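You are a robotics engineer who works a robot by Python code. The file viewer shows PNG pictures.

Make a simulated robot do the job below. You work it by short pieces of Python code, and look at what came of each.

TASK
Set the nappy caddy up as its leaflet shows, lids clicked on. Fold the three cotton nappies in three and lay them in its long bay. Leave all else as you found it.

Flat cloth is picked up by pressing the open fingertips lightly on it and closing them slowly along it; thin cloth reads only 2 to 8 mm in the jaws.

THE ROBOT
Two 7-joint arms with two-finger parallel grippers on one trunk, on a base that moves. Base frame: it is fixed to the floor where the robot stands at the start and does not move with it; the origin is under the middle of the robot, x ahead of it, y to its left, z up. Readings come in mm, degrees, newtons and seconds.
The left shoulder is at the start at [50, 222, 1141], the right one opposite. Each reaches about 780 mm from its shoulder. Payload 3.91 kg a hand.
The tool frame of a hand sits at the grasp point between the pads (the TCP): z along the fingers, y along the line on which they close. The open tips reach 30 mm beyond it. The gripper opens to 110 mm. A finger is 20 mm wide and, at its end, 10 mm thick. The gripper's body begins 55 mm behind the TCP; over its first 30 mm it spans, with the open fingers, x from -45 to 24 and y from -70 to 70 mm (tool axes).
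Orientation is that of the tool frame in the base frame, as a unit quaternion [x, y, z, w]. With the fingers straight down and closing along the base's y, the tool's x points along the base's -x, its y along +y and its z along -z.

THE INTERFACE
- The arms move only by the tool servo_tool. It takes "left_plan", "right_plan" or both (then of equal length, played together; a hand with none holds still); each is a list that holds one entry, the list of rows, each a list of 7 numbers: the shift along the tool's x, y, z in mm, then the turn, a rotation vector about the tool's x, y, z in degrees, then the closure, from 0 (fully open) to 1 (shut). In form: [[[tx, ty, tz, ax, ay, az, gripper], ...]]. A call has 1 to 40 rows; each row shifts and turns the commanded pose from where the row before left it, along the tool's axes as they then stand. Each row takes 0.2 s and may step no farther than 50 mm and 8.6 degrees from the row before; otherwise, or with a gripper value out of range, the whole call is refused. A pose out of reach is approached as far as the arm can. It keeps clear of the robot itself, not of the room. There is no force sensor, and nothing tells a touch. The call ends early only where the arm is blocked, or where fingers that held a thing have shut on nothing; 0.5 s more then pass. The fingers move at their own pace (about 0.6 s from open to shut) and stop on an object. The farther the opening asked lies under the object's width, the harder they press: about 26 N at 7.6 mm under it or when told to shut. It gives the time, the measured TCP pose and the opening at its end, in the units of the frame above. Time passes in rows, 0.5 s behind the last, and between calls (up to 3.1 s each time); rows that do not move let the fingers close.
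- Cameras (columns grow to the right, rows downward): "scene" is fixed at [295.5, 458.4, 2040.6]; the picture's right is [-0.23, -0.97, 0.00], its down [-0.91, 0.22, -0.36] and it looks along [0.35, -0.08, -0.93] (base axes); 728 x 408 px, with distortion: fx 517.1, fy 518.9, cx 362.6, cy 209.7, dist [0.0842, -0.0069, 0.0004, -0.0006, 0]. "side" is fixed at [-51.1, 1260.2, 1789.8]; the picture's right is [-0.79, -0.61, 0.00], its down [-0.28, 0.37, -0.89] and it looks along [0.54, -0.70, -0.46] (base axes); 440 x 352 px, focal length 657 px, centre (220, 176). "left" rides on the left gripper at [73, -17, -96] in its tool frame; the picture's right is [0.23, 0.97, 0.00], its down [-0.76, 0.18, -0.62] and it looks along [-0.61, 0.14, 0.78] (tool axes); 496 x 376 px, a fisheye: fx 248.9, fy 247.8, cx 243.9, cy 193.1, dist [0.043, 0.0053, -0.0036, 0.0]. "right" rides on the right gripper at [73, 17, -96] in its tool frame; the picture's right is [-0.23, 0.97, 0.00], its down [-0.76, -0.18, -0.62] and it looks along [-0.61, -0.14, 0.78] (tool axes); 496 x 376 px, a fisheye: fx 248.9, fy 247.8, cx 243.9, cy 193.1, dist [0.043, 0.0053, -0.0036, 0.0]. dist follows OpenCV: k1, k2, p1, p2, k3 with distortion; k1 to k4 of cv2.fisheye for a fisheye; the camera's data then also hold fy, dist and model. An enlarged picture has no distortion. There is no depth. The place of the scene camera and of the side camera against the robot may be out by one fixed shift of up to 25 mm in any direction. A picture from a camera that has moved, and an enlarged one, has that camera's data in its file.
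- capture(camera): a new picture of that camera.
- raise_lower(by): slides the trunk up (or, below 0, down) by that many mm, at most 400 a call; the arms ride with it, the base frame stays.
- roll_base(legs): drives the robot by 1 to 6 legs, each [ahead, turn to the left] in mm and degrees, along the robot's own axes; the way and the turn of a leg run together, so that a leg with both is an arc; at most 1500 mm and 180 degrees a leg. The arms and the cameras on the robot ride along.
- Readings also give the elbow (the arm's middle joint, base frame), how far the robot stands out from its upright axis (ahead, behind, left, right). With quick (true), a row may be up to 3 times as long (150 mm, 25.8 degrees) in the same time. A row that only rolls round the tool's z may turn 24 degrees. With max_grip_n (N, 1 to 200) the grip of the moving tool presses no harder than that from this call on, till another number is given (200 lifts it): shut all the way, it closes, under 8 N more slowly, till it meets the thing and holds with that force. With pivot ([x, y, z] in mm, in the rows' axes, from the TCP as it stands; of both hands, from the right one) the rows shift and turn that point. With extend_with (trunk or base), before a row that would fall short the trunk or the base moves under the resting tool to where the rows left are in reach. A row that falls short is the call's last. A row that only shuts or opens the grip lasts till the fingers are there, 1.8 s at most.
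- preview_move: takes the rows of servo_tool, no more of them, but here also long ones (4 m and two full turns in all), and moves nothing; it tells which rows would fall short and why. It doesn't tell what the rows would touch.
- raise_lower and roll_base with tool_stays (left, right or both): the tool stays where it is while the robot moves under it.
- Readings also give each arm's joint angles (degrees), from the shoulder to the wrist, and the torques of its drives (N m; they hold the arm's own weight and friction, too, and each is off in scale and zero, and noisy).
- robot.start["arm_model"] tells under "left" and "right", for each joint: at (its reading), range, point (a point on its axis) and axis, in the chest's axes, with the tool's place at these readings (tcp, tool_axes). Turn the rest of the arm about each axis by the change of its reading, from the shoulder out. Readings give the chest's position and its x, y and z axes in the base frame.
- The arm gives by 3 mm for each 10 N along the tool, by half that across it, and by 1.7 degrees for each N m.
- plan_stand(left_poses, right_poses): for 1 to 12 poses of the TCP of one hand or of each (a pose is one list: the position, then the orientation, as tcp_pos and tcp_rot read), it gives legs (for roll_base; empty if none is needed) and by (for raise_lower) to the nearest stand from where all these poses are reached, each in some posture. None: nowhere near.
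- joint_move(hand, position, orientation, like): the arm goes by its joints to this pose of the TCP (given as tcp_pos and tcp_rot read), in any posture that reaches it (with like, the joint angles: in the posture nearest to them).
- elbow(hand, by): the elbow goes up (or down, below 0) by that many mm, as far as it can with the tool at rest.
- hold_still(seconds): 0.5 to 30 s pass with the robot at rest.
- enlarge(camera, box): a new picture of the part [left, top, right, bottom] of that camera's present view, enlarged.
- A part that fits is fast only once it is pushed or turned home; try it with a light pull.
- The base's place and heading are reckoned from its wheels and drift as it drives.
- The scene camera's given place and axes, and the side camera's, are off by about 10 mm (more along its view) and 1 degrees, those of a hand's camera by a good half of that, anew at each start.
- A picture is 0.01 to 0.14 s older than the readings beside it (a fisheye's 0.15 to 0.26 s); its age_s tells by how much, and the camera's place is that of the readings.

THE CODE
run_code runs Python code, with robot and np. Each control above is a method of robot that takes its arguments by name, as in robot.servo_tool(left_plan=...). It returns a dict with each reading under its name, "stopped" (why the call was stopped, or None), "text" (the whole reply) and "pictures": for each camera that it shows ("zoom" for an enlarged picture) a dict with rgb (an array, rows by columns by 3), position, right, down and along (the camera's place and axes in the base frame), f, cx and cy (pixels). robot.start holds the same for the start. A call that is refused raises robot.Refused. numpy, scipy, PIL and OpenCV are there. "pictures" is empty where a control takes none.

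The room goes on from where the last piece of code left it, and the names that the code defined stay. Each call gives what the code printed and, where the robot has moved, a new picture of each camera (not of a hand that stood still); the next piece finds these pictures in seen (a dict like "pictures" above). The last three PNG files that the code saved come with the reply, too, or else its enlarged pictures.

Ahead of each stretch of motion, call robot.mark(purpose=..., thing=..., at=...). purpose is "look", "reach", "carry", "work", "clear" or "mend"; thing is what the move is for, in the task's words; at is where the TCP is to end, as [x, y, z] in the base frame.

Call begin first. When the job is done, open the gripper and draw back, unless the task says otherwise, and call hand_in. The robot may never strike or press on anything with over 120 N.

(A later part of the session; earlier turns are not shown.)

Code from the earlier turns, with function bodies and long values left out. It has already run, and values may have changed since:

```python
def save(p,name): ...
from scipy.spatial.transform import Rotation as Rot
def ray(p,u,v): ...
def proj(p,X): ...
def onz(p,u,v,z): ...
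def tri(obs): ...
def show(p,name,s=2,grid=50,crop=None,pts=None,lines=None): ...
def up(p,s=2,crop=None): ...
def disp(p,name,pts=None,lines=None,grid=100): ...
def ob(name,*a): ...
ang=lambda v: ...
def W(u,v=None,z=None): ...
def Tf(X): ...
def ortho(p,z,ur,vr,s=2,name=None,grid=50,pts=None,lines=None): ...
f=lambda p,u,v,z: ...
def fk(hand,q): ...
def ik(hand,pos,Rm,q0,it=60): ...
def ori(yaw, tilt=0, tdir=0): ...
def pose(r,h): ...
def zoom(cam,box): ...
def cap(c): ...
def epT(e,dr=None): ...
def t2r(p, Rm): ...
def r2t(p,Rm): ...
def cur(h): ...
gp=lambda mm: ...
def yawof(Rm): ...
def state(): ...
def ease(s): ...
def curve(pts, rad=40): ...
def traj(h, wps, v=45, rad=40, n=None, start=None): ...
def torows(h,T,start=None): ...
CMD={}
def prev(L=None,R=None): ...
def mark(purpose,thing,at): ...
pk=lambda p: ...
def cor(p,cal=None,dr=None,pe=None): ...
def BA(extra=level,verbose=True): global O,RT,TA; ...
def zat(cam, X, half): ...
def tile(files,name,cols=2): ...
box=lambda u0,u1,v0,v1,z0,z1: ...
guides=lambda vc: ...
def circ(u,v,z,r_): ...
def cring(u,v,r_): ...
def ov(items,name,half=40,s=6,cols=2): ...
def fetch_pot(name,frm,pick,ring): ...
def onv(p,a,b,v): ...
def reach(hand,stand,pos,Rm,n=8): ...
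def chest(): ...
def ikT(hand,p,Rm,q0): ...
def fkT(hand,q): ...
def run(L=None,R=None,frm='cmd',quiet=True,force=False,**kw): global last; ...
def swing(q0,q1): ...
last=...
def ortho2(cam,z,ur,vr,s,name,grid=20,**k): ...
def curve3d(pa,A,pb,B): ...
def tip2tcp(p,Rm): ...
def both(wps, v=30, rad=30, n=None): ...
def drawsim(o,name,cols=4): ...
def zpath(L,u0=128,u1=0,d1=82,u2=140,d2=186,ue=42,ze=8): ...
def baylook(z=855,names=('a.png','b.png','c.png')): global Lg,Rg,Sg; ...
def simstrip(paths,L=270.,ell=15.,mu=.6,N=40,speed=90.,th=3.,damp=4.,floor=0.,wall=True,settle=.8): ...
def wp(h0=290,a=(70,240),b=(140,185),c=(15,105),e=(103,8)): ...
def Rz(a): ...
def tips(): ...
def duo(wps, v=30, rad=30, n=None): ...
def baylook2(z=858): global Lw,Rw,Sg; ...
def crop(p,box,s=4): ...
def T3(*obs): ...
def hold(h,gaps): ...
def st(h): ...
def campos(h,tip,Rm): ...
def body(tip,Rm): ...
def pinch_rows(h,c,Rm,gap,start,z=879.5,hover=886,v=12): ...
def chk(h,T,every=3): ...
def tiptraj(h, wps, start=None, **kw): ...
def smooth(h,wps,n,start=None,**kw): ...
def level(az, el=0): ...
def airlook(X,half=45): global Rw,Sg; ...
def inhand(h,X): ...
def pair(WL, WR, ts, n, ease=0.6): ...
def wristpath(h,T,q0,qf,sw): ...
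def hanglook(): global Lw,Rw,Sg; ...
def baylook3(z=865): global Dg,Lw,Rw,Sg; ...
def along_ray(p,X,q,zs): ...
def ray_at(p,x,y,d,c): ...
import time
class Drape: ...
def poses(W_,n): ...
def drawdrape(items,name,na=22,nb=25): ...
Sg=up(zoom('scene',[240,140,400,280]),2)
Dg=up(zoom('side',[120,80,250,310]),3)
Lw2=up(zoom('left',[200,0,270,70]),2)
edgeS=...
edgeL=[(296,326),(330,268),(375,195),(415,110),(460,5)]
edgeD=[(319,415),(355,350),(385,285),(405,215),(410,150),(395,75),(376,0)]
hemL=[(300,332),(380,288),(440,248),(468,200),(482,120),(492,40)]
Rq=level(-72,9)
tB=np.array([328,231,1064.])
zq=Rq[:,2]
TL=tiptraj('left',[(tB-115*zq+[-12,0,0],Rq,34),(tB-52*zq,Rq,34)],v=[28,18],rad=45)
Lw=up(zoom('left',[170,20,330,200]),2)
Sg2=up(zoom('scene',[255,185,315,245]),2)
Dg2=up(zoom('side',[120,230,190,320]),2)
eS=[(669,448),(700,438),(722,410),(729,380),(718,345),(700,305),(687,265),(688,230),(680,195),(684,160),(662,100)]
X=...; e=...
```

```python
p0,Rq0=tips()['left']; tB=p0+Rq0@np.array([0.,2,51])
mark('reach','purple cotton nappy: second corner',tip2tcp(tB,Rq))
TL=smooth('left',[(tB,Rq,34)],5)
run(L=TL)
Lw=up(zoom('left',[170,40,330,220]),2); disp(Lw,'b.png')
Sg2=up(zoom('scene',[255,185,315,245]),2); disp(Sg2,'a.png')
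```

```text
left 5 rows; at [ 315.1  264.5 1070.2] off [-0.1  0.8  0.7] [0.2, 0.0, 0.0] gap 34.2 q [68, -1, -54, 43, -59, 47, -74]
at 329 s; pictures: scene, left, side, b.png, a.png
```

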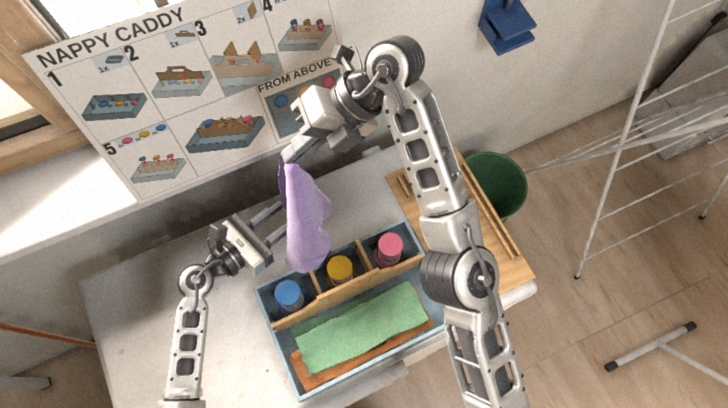

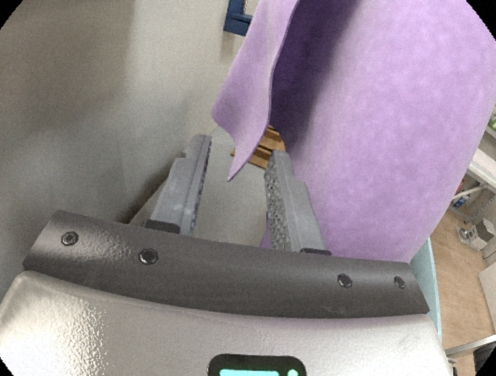

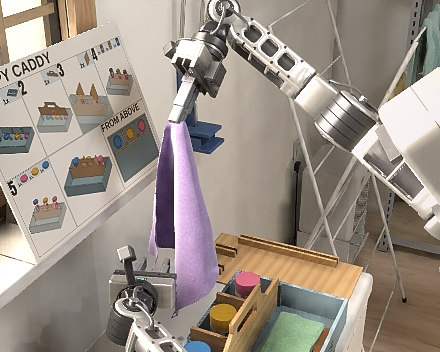

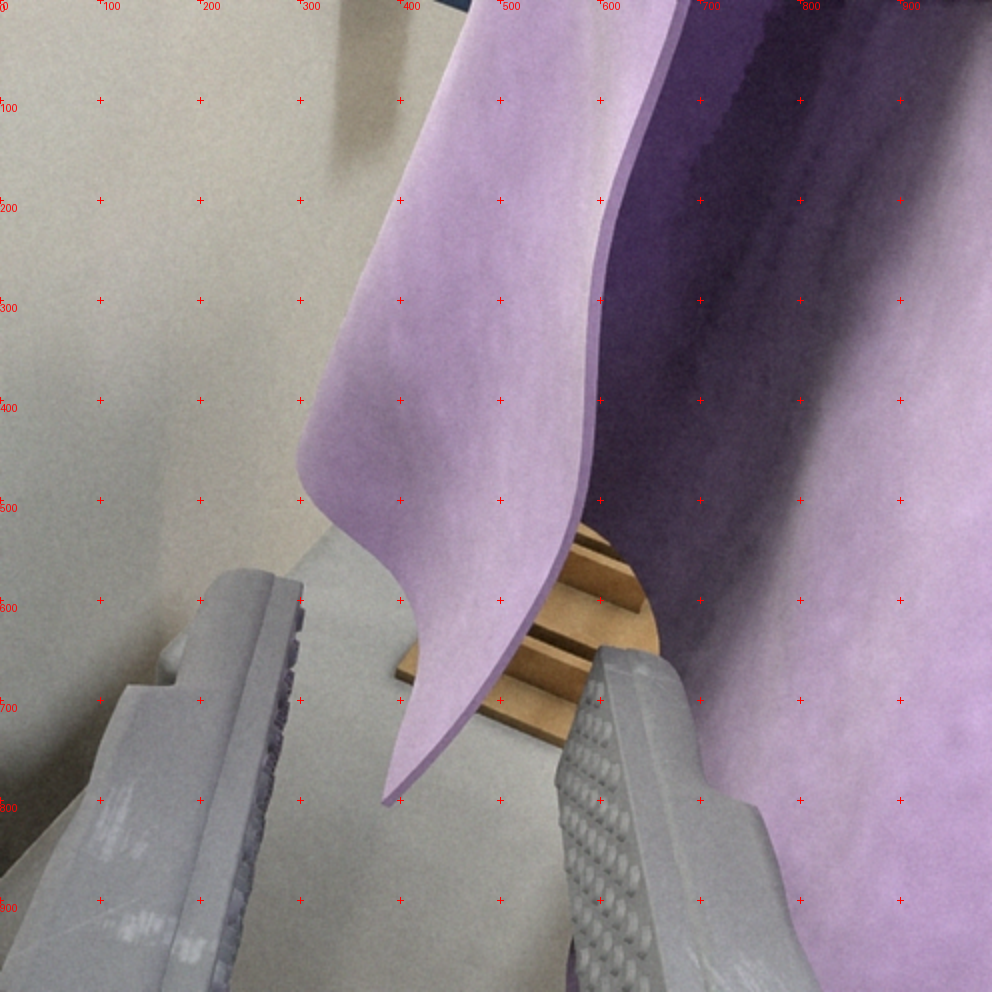

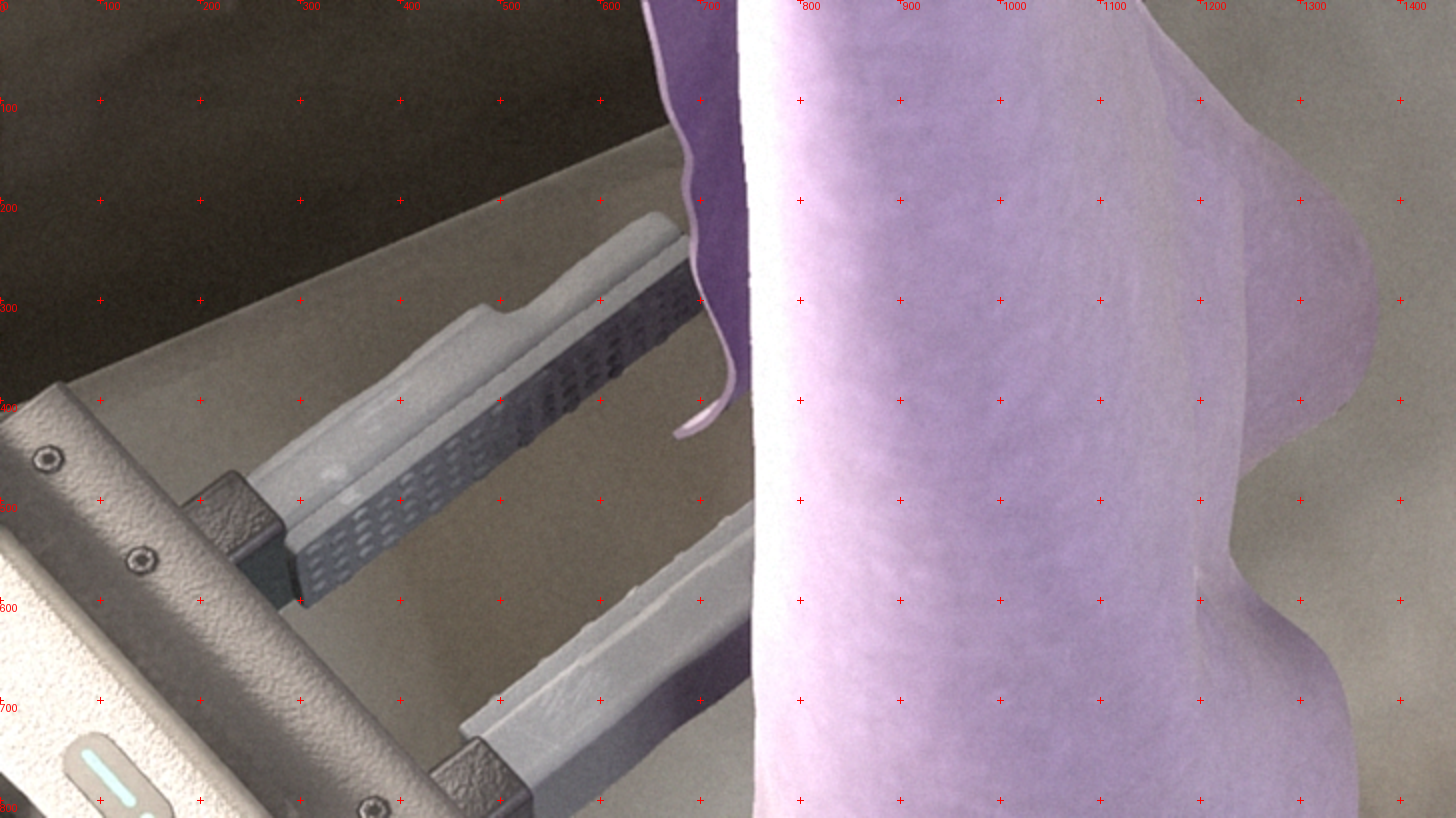

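```python
X,e=T3((Lw,386,805),(Sg2,675,436)); print(X,e,inhand('left',X))
mark('work','purple cotton nappy: clamp its second corner',tip2tcp(tB,Rq))
run(L=hold('left',[24,14,5,0,0]))
Lw=up(zoom('left',[170,40,330,220]),2); disp(Lw,'b.png')
Sg2=up(zoom('scene',[255,185,315,245]),2); disp(Sg2,'a.png')
```

```text
[ 321.5  256.8 1062.3] [1.4, 1.4] [ -6.3  -3.7 -24. ]
left 5 rows; at [ 315.2  264.6 1070.1] off [-0.   0.9  0.6] [0.2, 0.0, 0.0] gap 1.8 q [68, -1, -54, 43, -59, 47, -74]
at 331 s; pictures: scene, left, side, b.png, a.png
```

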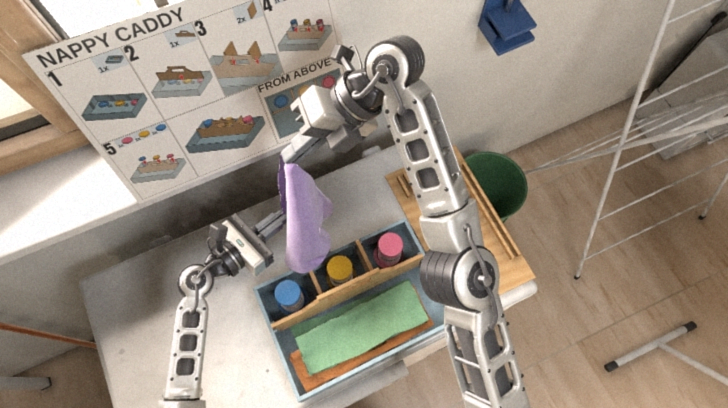

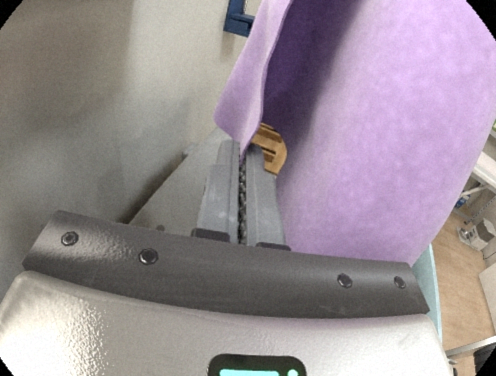

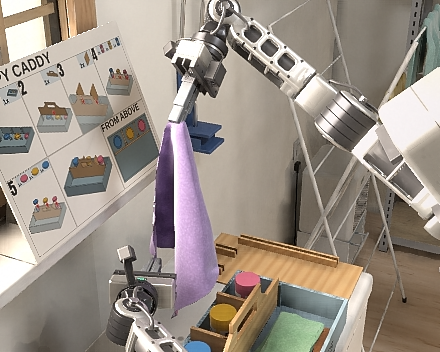

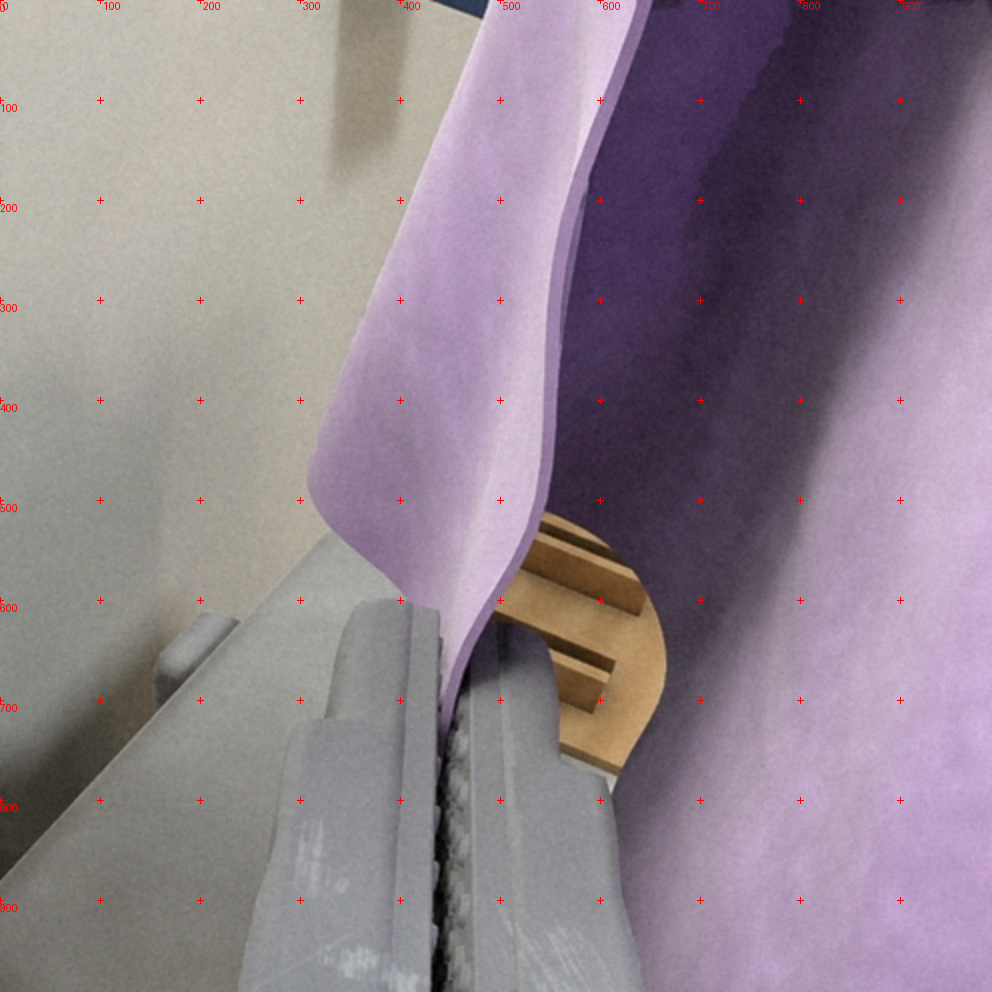

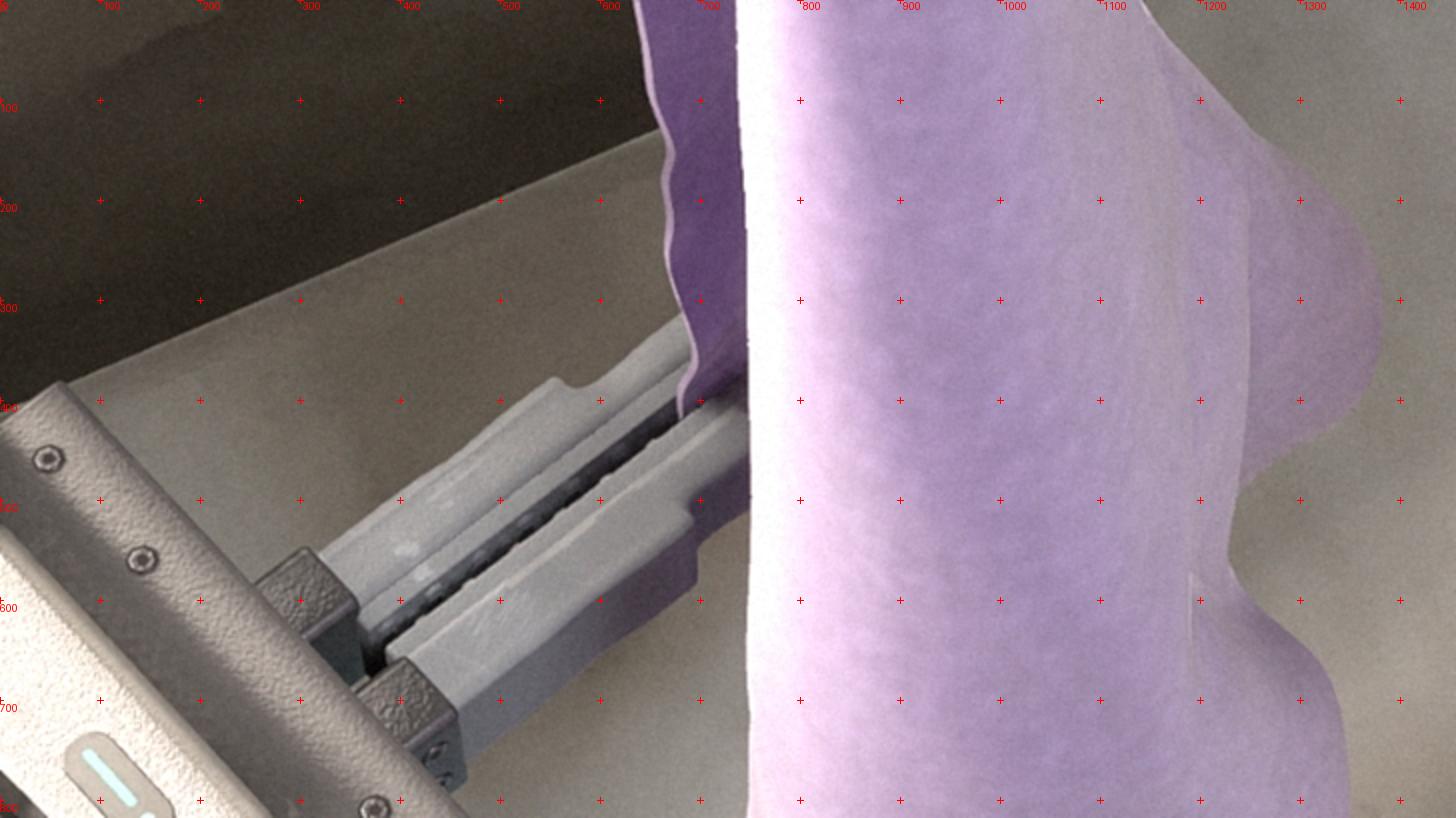

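```python
def Ledge(L,R,tau):
    e=np.array(R,float)-np.array(L,float); e/=np.linalg.norm(e); n=np.array([-1.,0,0]); n-=e*(n@e); n/=np.linalg.norm(n)
    R_=np.c_[e,n,np.cross(e,n)]; return R_@Rot.from_rotvec([np.radians(tau),0,0]).as_matrix()
print(np.round(Ledge((0,300,0),(0,0,0),30),2),np.round(ori(90,30,0),2))
PL=[(305,303,1110),(275,343,1205),(205,340,1288),(85,331,1285)]; PR=[(268,175,1350),(240,115,1350),(188,66,1325),(85,52,1288)]
WL=[(p,Ledge(p,r,t)) for p,r,t in zip(PL,PR,(22,28,35,35))]
WR=list(zip(PR,[ori(-183,44,70),ori(-182,44,48),ori(-181,44,22),ori(-180,40,0)]))
TL,TR=pair(WL,WR,[.24,.48,.72,1],30)
chk('left',TL,3); chk('right',TR,3)
print(np.round([campos('left',t[0]+34.5*t[1][:,2],t[1]) for t in TL[::4]])); print(np.round([body(t[0]+34.5*t[1][:,2],t[1]).max(0) for t in TL[::4]]))
```

```text
[[ 0.  -0.9  0.5]
 [-1.   0.   0. ]
 [ 0.  -0.5 -0.9]] [[-0.  -0.9  0.5]
 [-1.   0.   0. ]
 [-0.  -0.5 -0.9]]
tip distance [282, 281, 280, 279, 278, 277, 277, 276, 275, 274, 273, 273, 272, 272, 272, 273, 273, 275, 276, 278, 279, 280, 280, 280, 280, 280, 280, 279, 279, 279]
left max turn 6.4
right max turn 4.4
left 0 [68, 0, -55, 45, -59, 47, -73] 0.2
left 3 [69, 4, -58, 51, -62, 46, -69] 0.0
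left 6 [72, 10, -62, 59, -67, 45, -64] 0.0
left 9 [79, 17, -66, 68, -73, 46, -57] 0.0
left 12 [94, 20, -74, 73, -81, 57, -43] 0.0
left 15 [110, 16, -78, 73, -86, 72, -36] 0.0
left 18 [123, 11, -81, 75, -87, 85, -30] 0.0
left 21 [128, 10, -80, 82, -85, 91, -23] 0.0
left 24 [130, 11, -80, 89, -83, 95, -17] 0.0
left 27 [132, 11, -79, 93, -82, 96, -12] 0.1
left 29 [133, 11, -79, 95, -81, 97, -10] 0.1
right 0 [121, 15, -74, 8, -61, 109, 25] 2.7
right 3 [120, 23, -74, 23, -60, 105, 31] 0.1
right 6 [120, 30, -74, 37, -61, 101, 35] 0.0
right 9 [120, 38, -74, 49, -63, 98, 38] 0.0
right 12 [122, 47, -74, 64, -67, 94, 40] 0.0
right 15 [125, 57, -75, 80, -74, 93, 42] 0.0
right 18 [128, 65, -76, 97, -81, 94, 45] 0.0
right 21 [131, 69, -76, 107, -83, 100, 49] 0.0
right 24 [133, 71, -75, 115, -82, 105, 52] 0.0
right 27 [135, 72, -75, 119, -81, 109, 55] 0.1
right 29 [136, 72, -74, 122, -80, 111, 56] 0.1
[[ 303.  351. 1161.]
 [ 291.  363. 1180.]
 [ 268.  381. 1219.]
 [ 238.  370. 1304.]
 [ 182.  321. 1392.]
 [ 113.  279. 1419.]
 [  61.  267. 1413.]
 [  30.  260. 1404.]]
[[ 365.  349. 1106.]
 [ 357.  373. 1128.]
 [ 345.  411. 1173.]
 [ 319.  440. 1267.]
 [ 260.  423. 1371.]
 [ 185.  393. 1411.]
 [ 130.  384. 1408.]
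 [  97.  378. 1400.]]
at 331 s; pictures: none, as the robot has not moved
```

```python
PL=[(305,303,1110),(275,343,1205),(205,340,1288),(105,332,1290),(62,332,1228)]; PR=[(268,175,1350),(240,115,1350),(188,66,1325),(103,53,1296),(62,50,1231)]
WL=[(p,Ledge(p,r,t)) for p,r,t in zip(PL,PR,(22,28,35,38,32))]
WR=list(zip(PR,[ori(-183,44,70),ori(-182,45,48),ori(-181,47,22),ori(-180,48,4),ori(-180,42,0)]))
TL,TR=pair(WL,WR,[.21,.42,.62,.82,1],34)
chk('left',TL,8); chk('right',TR,4)
mark('carry','purple cotton nappy: spread it and bring it over the long bay',TR[-1][0])
run(L=TL,R=TR)
Sg=up(zoom('scene',[220,200,520,408]),1.6); disp(Sg,'a.png')
Dg=up(zoom('side',[150,130,350,352]),2.5); disp(Dg,'b.png')
Lw=up(zoom('left',[130,0,430,230]),2); disp(Lw,'c.png')
```

```text
tip distance [282, 281, 280, 279, 278, 277, 277, 276, 275, 275, 274, 273, 273, 273, 272, 272, 273, 274, 276, 278, 279, 279, 279, 279, 279, 279, 280, 280, 280, 281, 281, 281, 282, 282]
left max turn 6.3
right max turn 4.9
left 0 [68, 0, -55, 45, -59, 47, -73] 0.2
left 8 [75, 14, -64, 64, -70, 45, -61] 0.0
left 16 [112, 15, -79, 73, -86, 74, -35] 0.0
left 24 [132, 11, -79, 95, -84, 95, -11] 0.0
left 32 [129, 13, -80, 105, -80, 95, -2] 0.0
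left 33 [129, 13, -80, 106, -80, 94, -2] 0.0
right 0 [121, 15, -74, 8, -61, 109, 25] 2.7
right 4 [120, 25, -74, 27, -60, 104, 32] 0.0
right 8 [120, 34, -74, 43, -62, 99, 37] 0.0
right 12 [122, 45, -74, 62, -66, 94, 40] 0.0
right 16 [125, 59, -75, 84, -76, 91, 42] 0.0
right 20 [129, 71, -75, 108, -84, 95, 48] 0.0
right 24 [134, 76, -73, 125, -85, 103, 55] 0.0
right 28 [134, 79, -73, 131, -82, 105, 58] 0.0
right 32 [133, 82, -74, 136, -81, 106, 60] 0.0
right 33 [133, 82, -74, 136, -81, 105, 60] 0.0
Traceback (most recent call last):
  File "code185", line 7, in <module>
    run(L=TL,R=TR)
    ~~~^^^^^^^^^^^
  File "code65", line 10, in run
    if 'every row is in reach' not in pv and not force: raise RuntimeError('not moved: '+pv)
                                                        ^^^^^^^^^^^^^^^^^^^^^^^^^^^^^^^^^^^^
RuntimeError: not moved: left hand would fall short: row 26, 27, 28, 29, 30, 31 (row 26: the arm would meet the robot's body; short by 9.0 mm and 1.0 degrees; another posture of the arm reaches the last pose; with extend_with the robot looks for a place from which the rows are in reach)
at 331 s; pictures: scene, side
```

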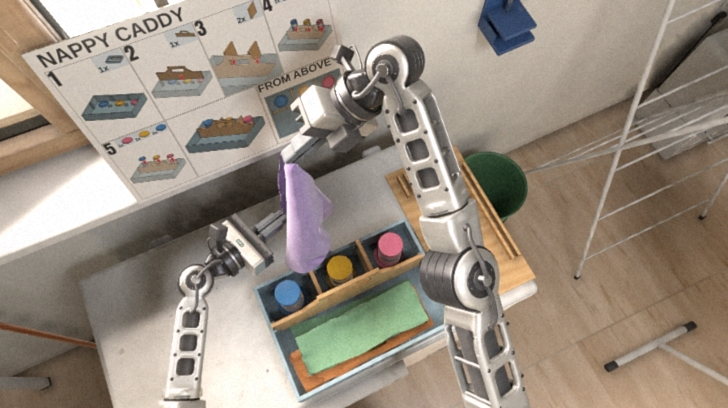

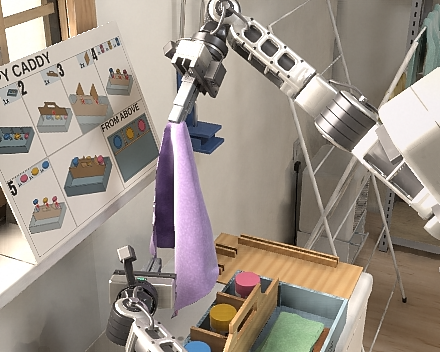

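```python
def pv(L=None,R=None):
    D={h:T for h,T in(('left',L),('right',R)) if T}
    return robot.preview_move(**{h+'_plan':[torows(h,D[h],start=r2t(*CMD[h]))[:40]] for h in D})['text']
import io,contextlib
for taus,lean,zs in[((22,25,25,22,15),0,(1288,1290,1228)),((22,25,25,22,15),10,(1288,1290,1228)),((22,28,30,28,22),15,(1280,1282,1222)),((20,20,18,12,8),8,(1280,1282,1222))]:
    PL=[(305,303,1110),(275,343,1205),(205,340,zs[0]),(105,332,zs[1]),(62,332,zs[2])]; PR=[(268,175,1350),(240,115,1350),(188,66,1325),(103,53,zs[1]+8),(62,50,zs[2]+3)]
    WL=[(p,Ledge(p,r,t)@Rot.from_rotvec([0,np.radians(lean*k),0]).as_matrix()) for p,r,t,k in zip(PL,PR,taus,(0,.4,.8,1,.7))]
    WR=list(zip(PR,[ori(-183,44,70),ori(-182,45,48),ori(-181,47,22),ori(-180,48,4),ori(-180,42,0)]))
    with contextlib.redirect_stdout(io.StringIO()): TL,TR=pair(WL,WR,[.21,.42,.62,.82,1],34)
    print(taus,lean,np.round(WL[-1][1][:,2],2),pv(TL,TR)); chk('left',TL,11)
```

```text
(22, 25, 25, 22, 15) 0 [ 0.3 -0.  -1. ] every row is in reach
left 0 [68, 0, -55, 45, -59, 47, -73] 0.2
left 11 [86, 19, -70, 70, -77, 52, -50] 0.0
left 22 [128, 6, -78, 73, -76, 101, -26] 0.0
left 33 [125, 9, -79, 91, -69, 101, -11] 0.0
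(22, 25, 25, 22, 15) 10 [ 0.3 -0.1 -1. ] every row is in reach
left 0 [68, 0, -55, 45, -59, 47, -73] 0.2
left 11 [85, 19, -69, 70, -76, 51, -52] 0.0
left 22 [125, 12, -75, 78, -74, 95, -26] 0.0
left 33 [122, 14, -77, 95, -69, 96, -11] 0.0
(22, 28, 30, 28, 22) 15 [ 0.4 -0.2 -0.9] every row is in reach
left 0 [68, 0, -55, 45, -59, 47, -73] 0.2
left 11 [84, 20, -69, 71, -76, 50, -52] 0.0
left 22 [123, 18, -74, 89, -78, 87, -23] 0.0
left 33 [122, 18, -77, 104, -74, 90, -8] 0.0
(20, 20, 18, 12, 8) 8 [ 0.1 -0.1 -1. ] every row is in reach
left 0 [68, 0, -55, 44, -59, 47, -74] 0.1
left 11 [85, 17, -68, 65, -73, 56, -55] 0.0
left 22 [124, 7, -75, 68, -70, 101, -30] 0.0
left 33 [120, 11, -76, 89, -66, 100, -14] 0.0
at 331 s; pictures: scene, side
```

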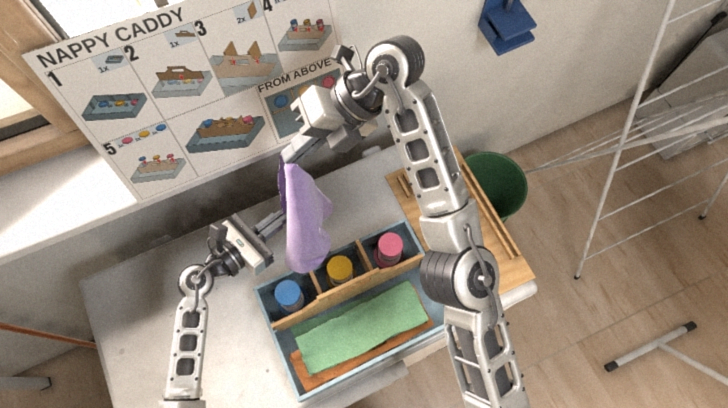

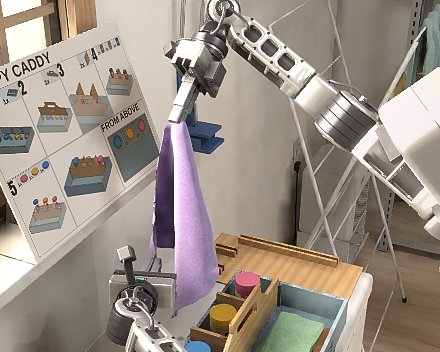

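```python
PL=[(305,303,1110),(275,343,1205),(205,340,1282),(105,332,1284),(62,332,1225)]; PR=[(268,175,1350),(240,115,1350),(188,66,1322),(103,53,1292),(62,50,1228)]
WL=[(p,Ledge(p,r,t)@Rot.from_rotvec([0,np.radians(k),0]).as_matrix()) for p,r,t,k in zip(PL,PR,(22,25,25,22,14),(0,3,6,7,2))]
WR=list(zip(PR,[ori(-183,44,70),ori(-182,45,48),ori(-181,47,22),ori(-180,48,4),ori(-180,42,0)]))
TL,TR=pair(WL,WR,[.21,.42,.62,.82,1],34)
mark('carry','purple cotton nappy: spread it and bring it over the long bay',TR[-1][0])
run(L=TL,R=TR)
Sg=up(zoom('scene',[220,200,520,408]),1.6); disp(Sg,'a.png')
Dg=up(zoom('side',[150,130,350,352]),2.5); disp(Dg,'b.png')
Lw=up(zoom('left',[130,0,430,230]),2); disp(Lw,'c.png')
```

```text
tip distance [282, 281, 280, 279, 278, 277, 277, 276, 275, 275, 274, 273, 273, 272, 272, 273, 273, 274, 276, 278, 279, 280, 279, 279, 279, 279, 280, 280, 280, 281, 281, 281, 282, 282]
left max turn 5.7
right max turn 4.9
left 34 rows; at [  53.4  334.6 1257.6] off [-0.2  1.1 -0.8] [0.1, -0.2, -0.3] gap 1.8 q [124, 11, -78, 92, -69, 100, -12]
right 34 rows; at [  34.9   56.1 1251.1] off [-4.   6.1 -2.5] [0.3, -0.2, -1.0] gap 2.2 q [128, 82, -69, 138, -81, 106, 64]
at 338 s; pictures: scene, right, left, side, a.png, b.png, c.png
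```

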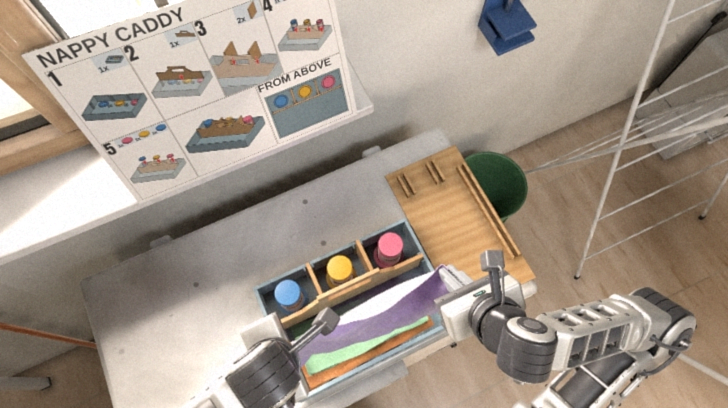

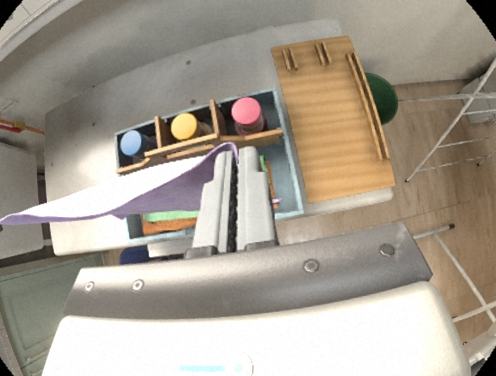

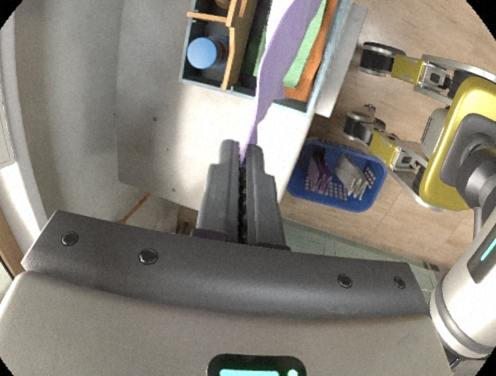

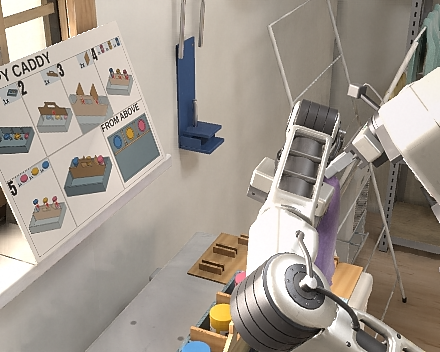

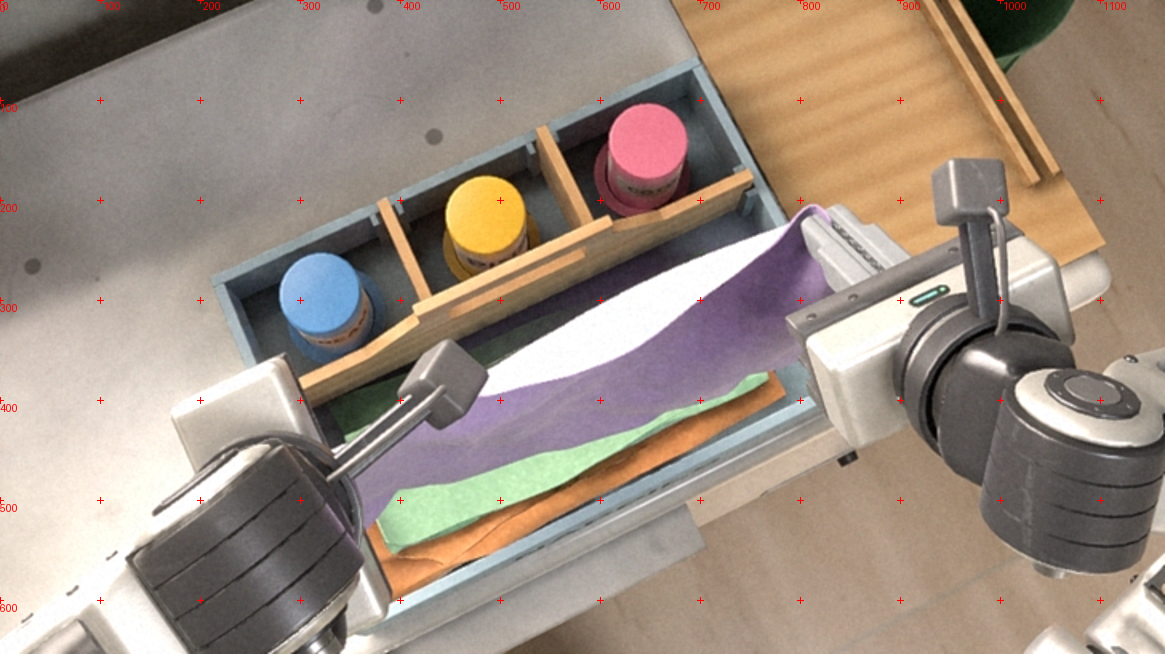

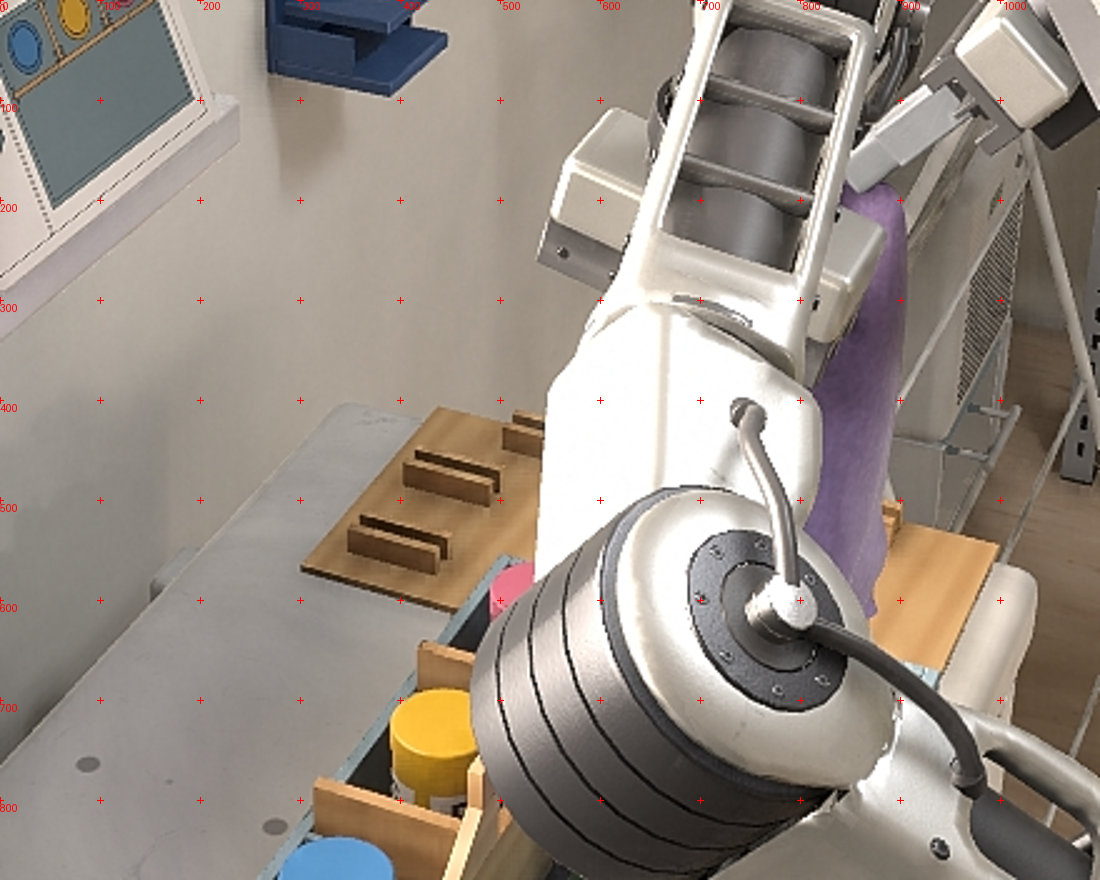

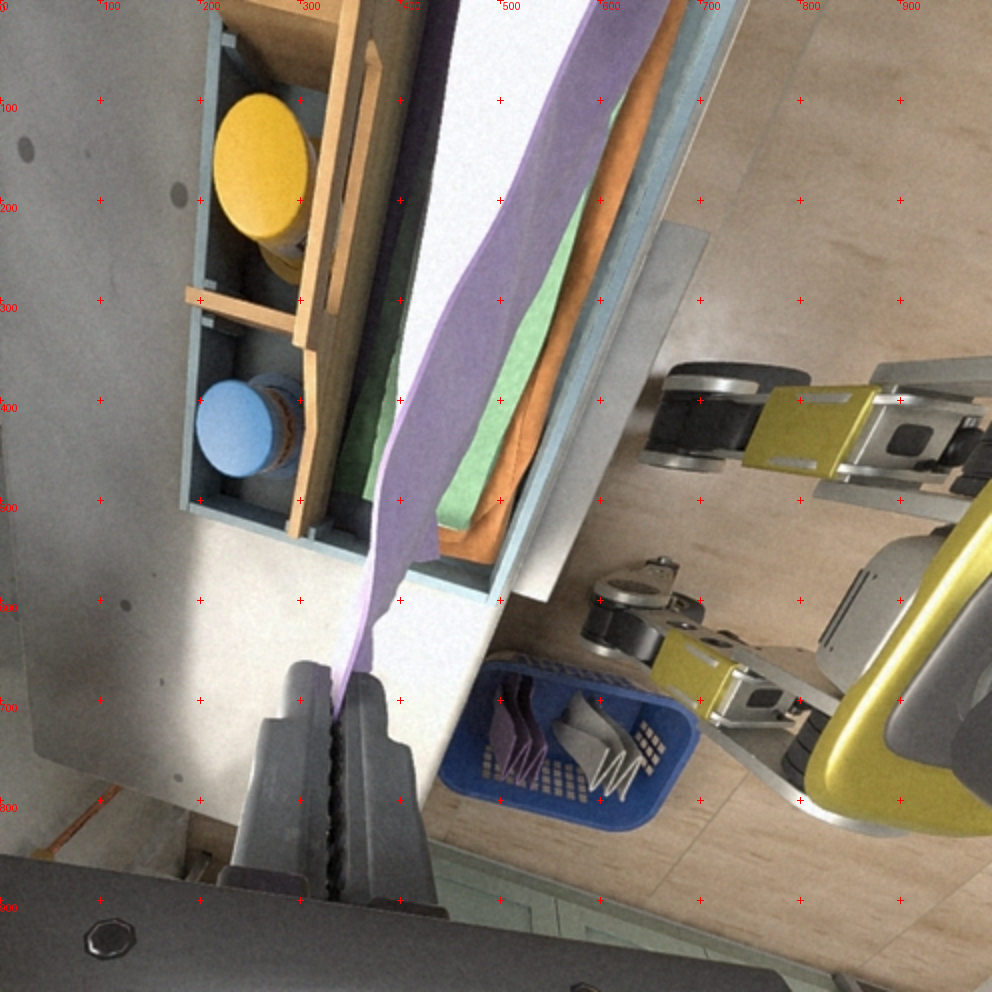

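```python
print(last['text'][:1500])
Rw=up(zoom('right',[0,100,330,290]),2); disp(Rw,'c.png')
Lw=up(zoom('left',[200,0,380,180]),2); disp(Lw,'b.png')
Sg=up(zoom('scene',[280,250,470,390]),2); disp(Sg,'a.png')
```

```text
time: 337.8
left_tcp_pos: [413.8, 539.8, 1257.8]
left_tcp_rot: [0.775, -0.62, 0.094, -0.083]
left_finger_gap: 1.8
left_joint angles: [123.6, 10.9, -78.3, 92.3, -69.0, 99.5, -11.5]
left_joint torques: [9.77, 2.62, 5.0, -2.69, -0.18, -0.14, -0.06]
left_elbow: [251.0, 789.0, 1359.0]
right_tcp_pos: [459.1, 264.4, 1251.3]
right_tcp_rot: [0.928, 0.098, 0.358, -0.041]
right_finger_gap: 2.2
right_joint angles: [127.8, 81.6, -69.2, 138.3, -80.8, 106.2, 63.7]
right_joint torques: [4.44, -6.97, 3.49, -6.06, -0.54, -0.08, 0.04]
right_elbow: [338.0, -5.0, 1235.0]
left joints allow a turn about the tool's z of: [160.0, -200.0]
right joints allow a turn about the tool's z of: [100.0, -230.0]
trunk travel left (down, up): [-433.0, 49.0]
robot x, y, heading: [64.1, 441.2, 21.0]
stands out: [400.0, 290.0, 320.0, 580.0]
chest position: [67.4, 441.8, 1191.6]
chest axes: [[0.9353, 0.3537, 0.0], [-0.3537, 0.9353, -0.0001], [0.0, 0.0001, 1.0]]
at 338 s; pictures: c.png, b.png, a.png
```

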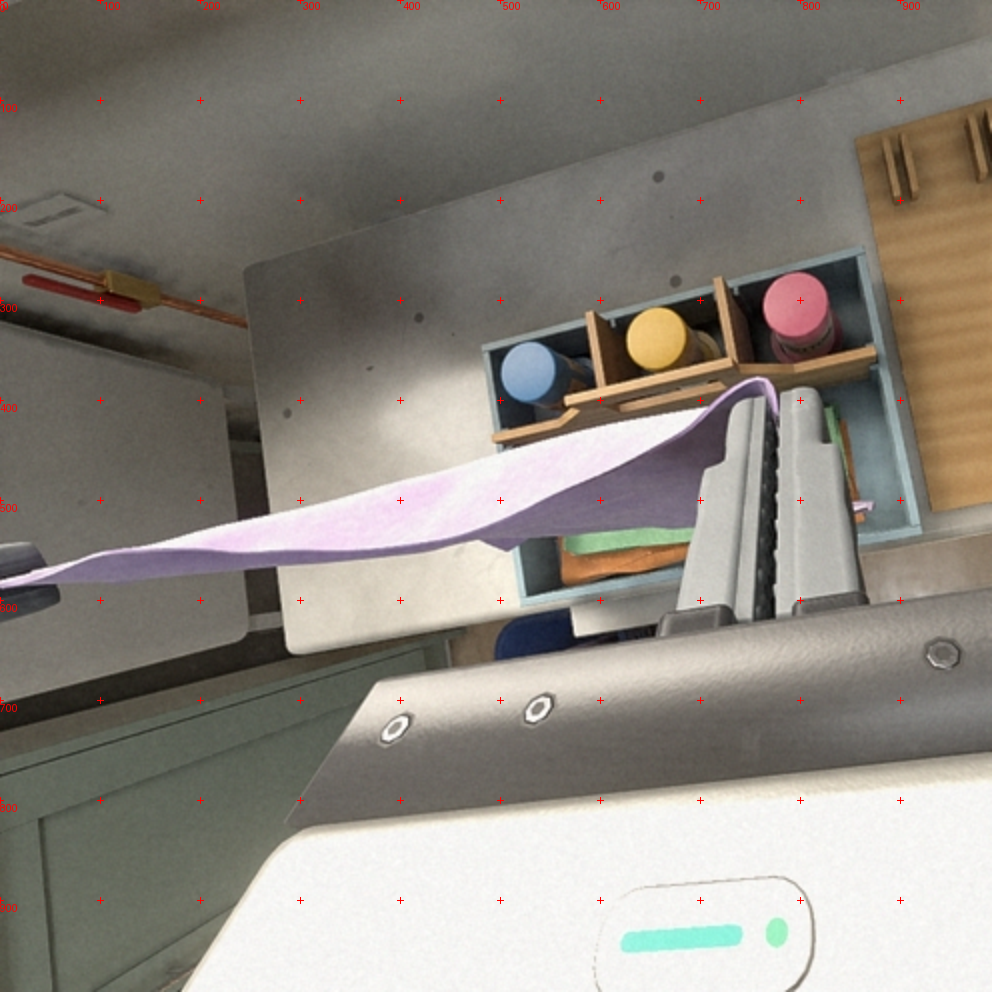

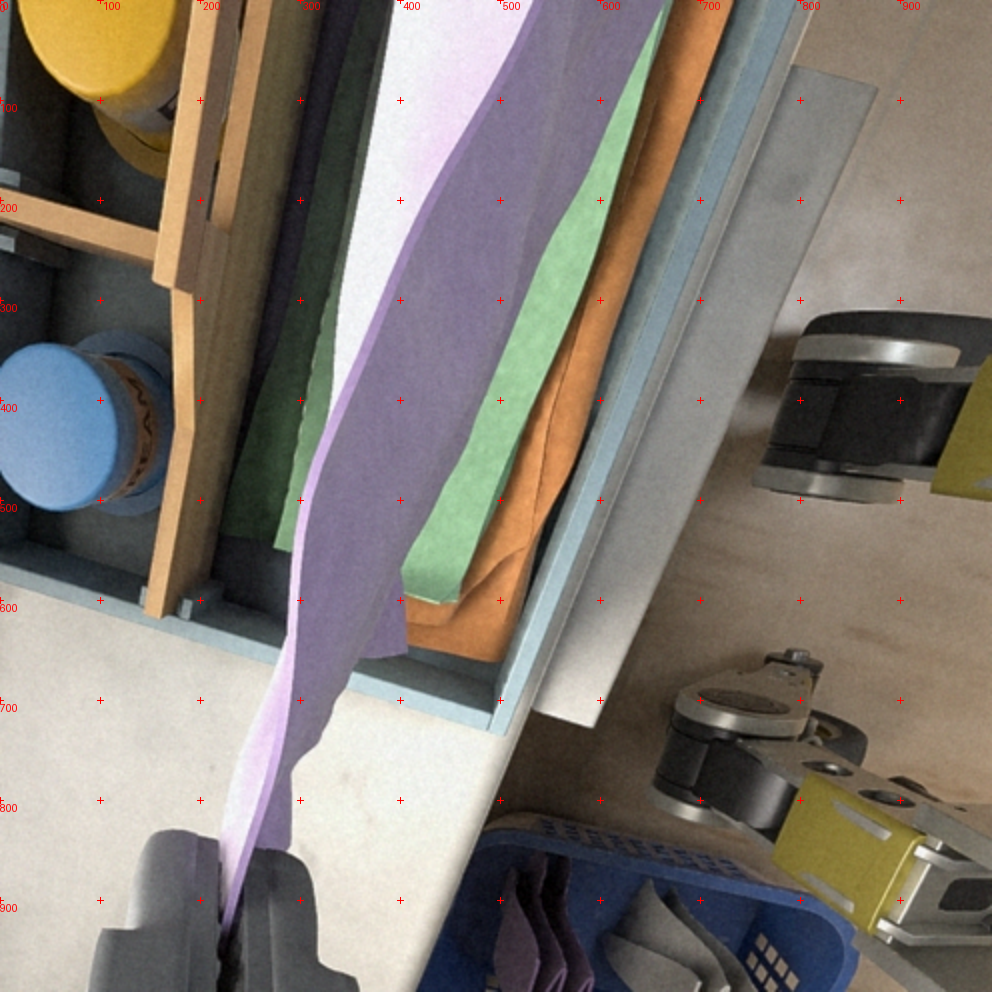

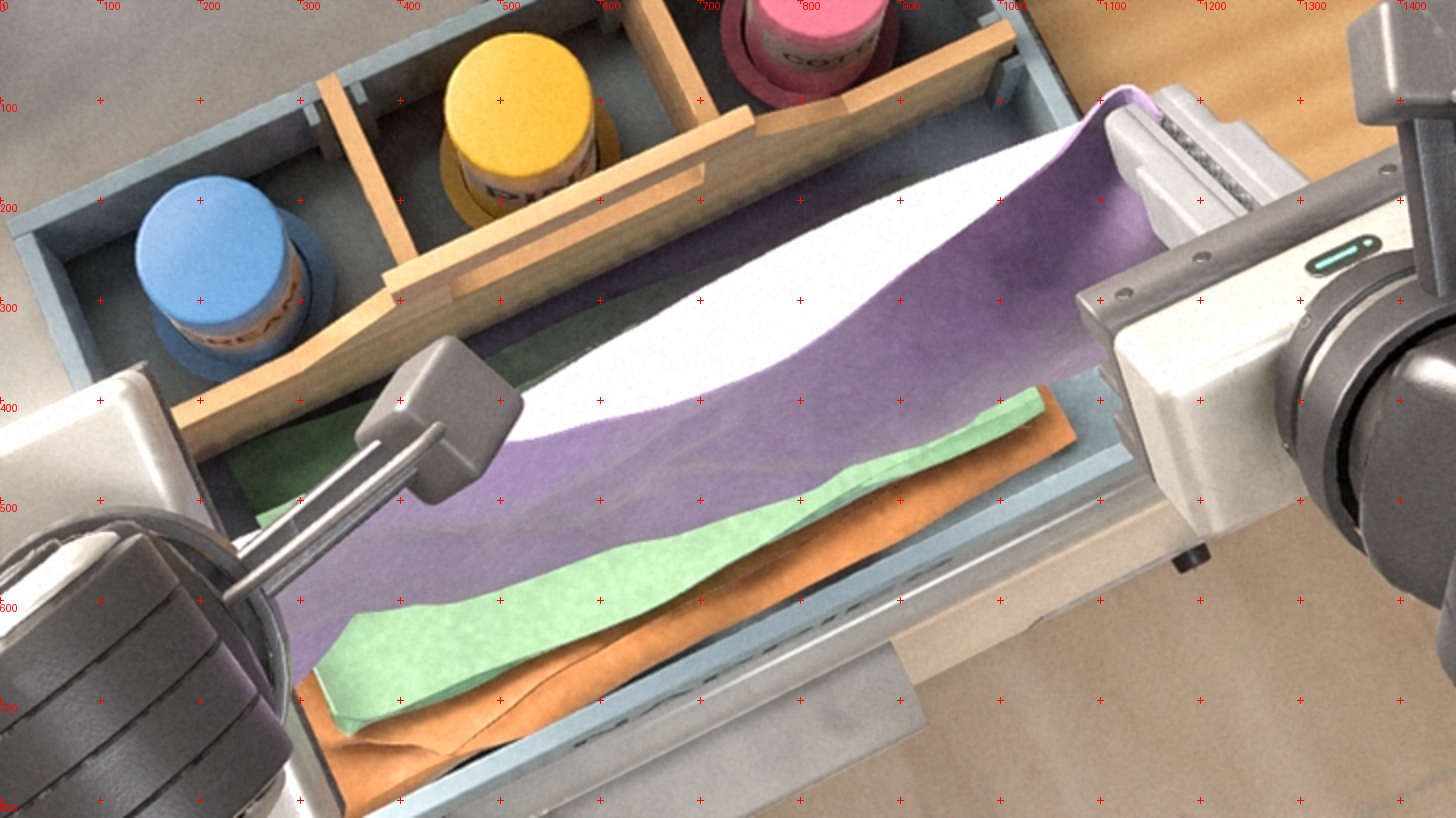

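```python
CMD['right']=t2r(*cur('right'))
print(tips())
print('C',T3((Lw,407,652),(Rw,512,550)))
print('D',T3((Rw,872,506),(Dg,877,612)))
zh=958
for x,y in[(293,686),(355,613),(470,602),(620,550),(760,508),(850,467),(930,440),(1030,387),(1090,367)]: print('hem',f(Sg,x,y,zh))
for x,y in[(520,440),(640,413),(780,365),(900,270),(1040,165),(1090,105),(1130,86)]: print('top',f(Sg,x,y,1243))
for x,y in[(520,392),(700,285),(900,182),(1060,133)]: print('belly',f(Sg,x,y,1190))
```

```text
{'left': (array([  62.,  332., 1225.]), array([[-0. , -1. ,  0.2],
       [-1. , -0. , -0. ],
       [ 0. , -0.2, -1. ]])), 'right': (array([  58.1,   55.9, 1225.6]), array([[ 0.7, -0. ,  0.7],
       [-0. , -1. , -0. ],
       [ 0.7, -0. , -0.7]]))}
C (array([ 52.1, 348.5, 951.5]), [1.4, 1.4])
D (array([ 29.7,  36.4, 966.2]), [1.2, 1.2])
hem [ 52.1 340.5 958. ]
hem [ 64.9 312.2 958. ]
hem [ 51.4 275.4 958. ]
hem [ 45.1 222.  958. ]
hem [ 37.2 172.6 958. ]
hem [ 36.3 138.5 958. ]
hem [ 32.6 109.4 958. ]
hem [ 33.8  69.7 958. ]
hem [ 31.   47.7 958. ]
top [  49.1  241.3 1243. ]
top [  42.1  210.8 1243. ]
top [  37.7  173.2 1243. ]
top [  46.3  134.3 1243. ]
top [  55.2   88.6 1243. ]
top [  63.8   69.2 1243. ]
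top [  63.8   57.2 1243. ]
belly [  69.1  235.2 1190. ]
belly [  74.4  178.2 1190. ]
belly [  76.4  115.2 1190. ]
belly [  69.5   68.3 1190. ]
at 338 s; pictures: none, as the robot has not moved
```

```python
base_=[(22,305),(24,292),(85,279),(118,247),(148,208),(132,190),(77,158),(37,112),(35,76),(68,52),(112,42),(112,36)]
alt1=[(26,305),(28,292),(85,280),(120,250),(150,212),(138,186),(80,160),(36,116),(30,80),(62,56),(110,46),(110,36)]
alt2=[(26,305),(28,292),(85,280),(120,250),(150,208),(146,178),(90,160),(40,118),(28,80),(60,56),(110,46),(110,36)]
paths=[p for p in(base_,alt1,alt2) for _ in range(3)]
t0=time.time(); out=simstrip(paths,L=272.,ell=[13,16,19]*3,mu=.7,floor=25.,wall=True); print(time.time()-t0)
def stats(x):
    u=x[:,0]; du=np.diff(u); k=[i+1 for i in range(1,len(du)-1) if du[i]*du[i+1]<0]; h=272/(len(u)-1)
    return 'tip %d hem %d'%(u[0],u[-1]),[(int(u[i]),int(i*h+21)) for i in k],int(x[:,1].max())
for x in out[-1]: print(stats(x))
```

```text
12.283731937408447
('tip 111 hem 29', [(51, 83), (141, 181)], 37)
('tip 111 hem 42', [(46, 90), (139, 195)], 38)
('tip 111 hem 28', [(50, 90), (135, 181)], 43)
('tip 109 hem 33', [(41, 90), (138, 188)], 36)
('tip 109 hem 44', [(44, 90), (140, 195)], 38)
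('tip 109 hem 32', [(46, 90), (135, 188)], 43)
('tip 109 hem 33', [(48, 83), (144, 181)], 36)
('tip 109 hem 42', [(48, 90), (142, 188)], 40)
('tip 109 hem 32', [(48, 90), (135, 188)], 43)
at 338 s; pictures: none, as the robot has not moved
```

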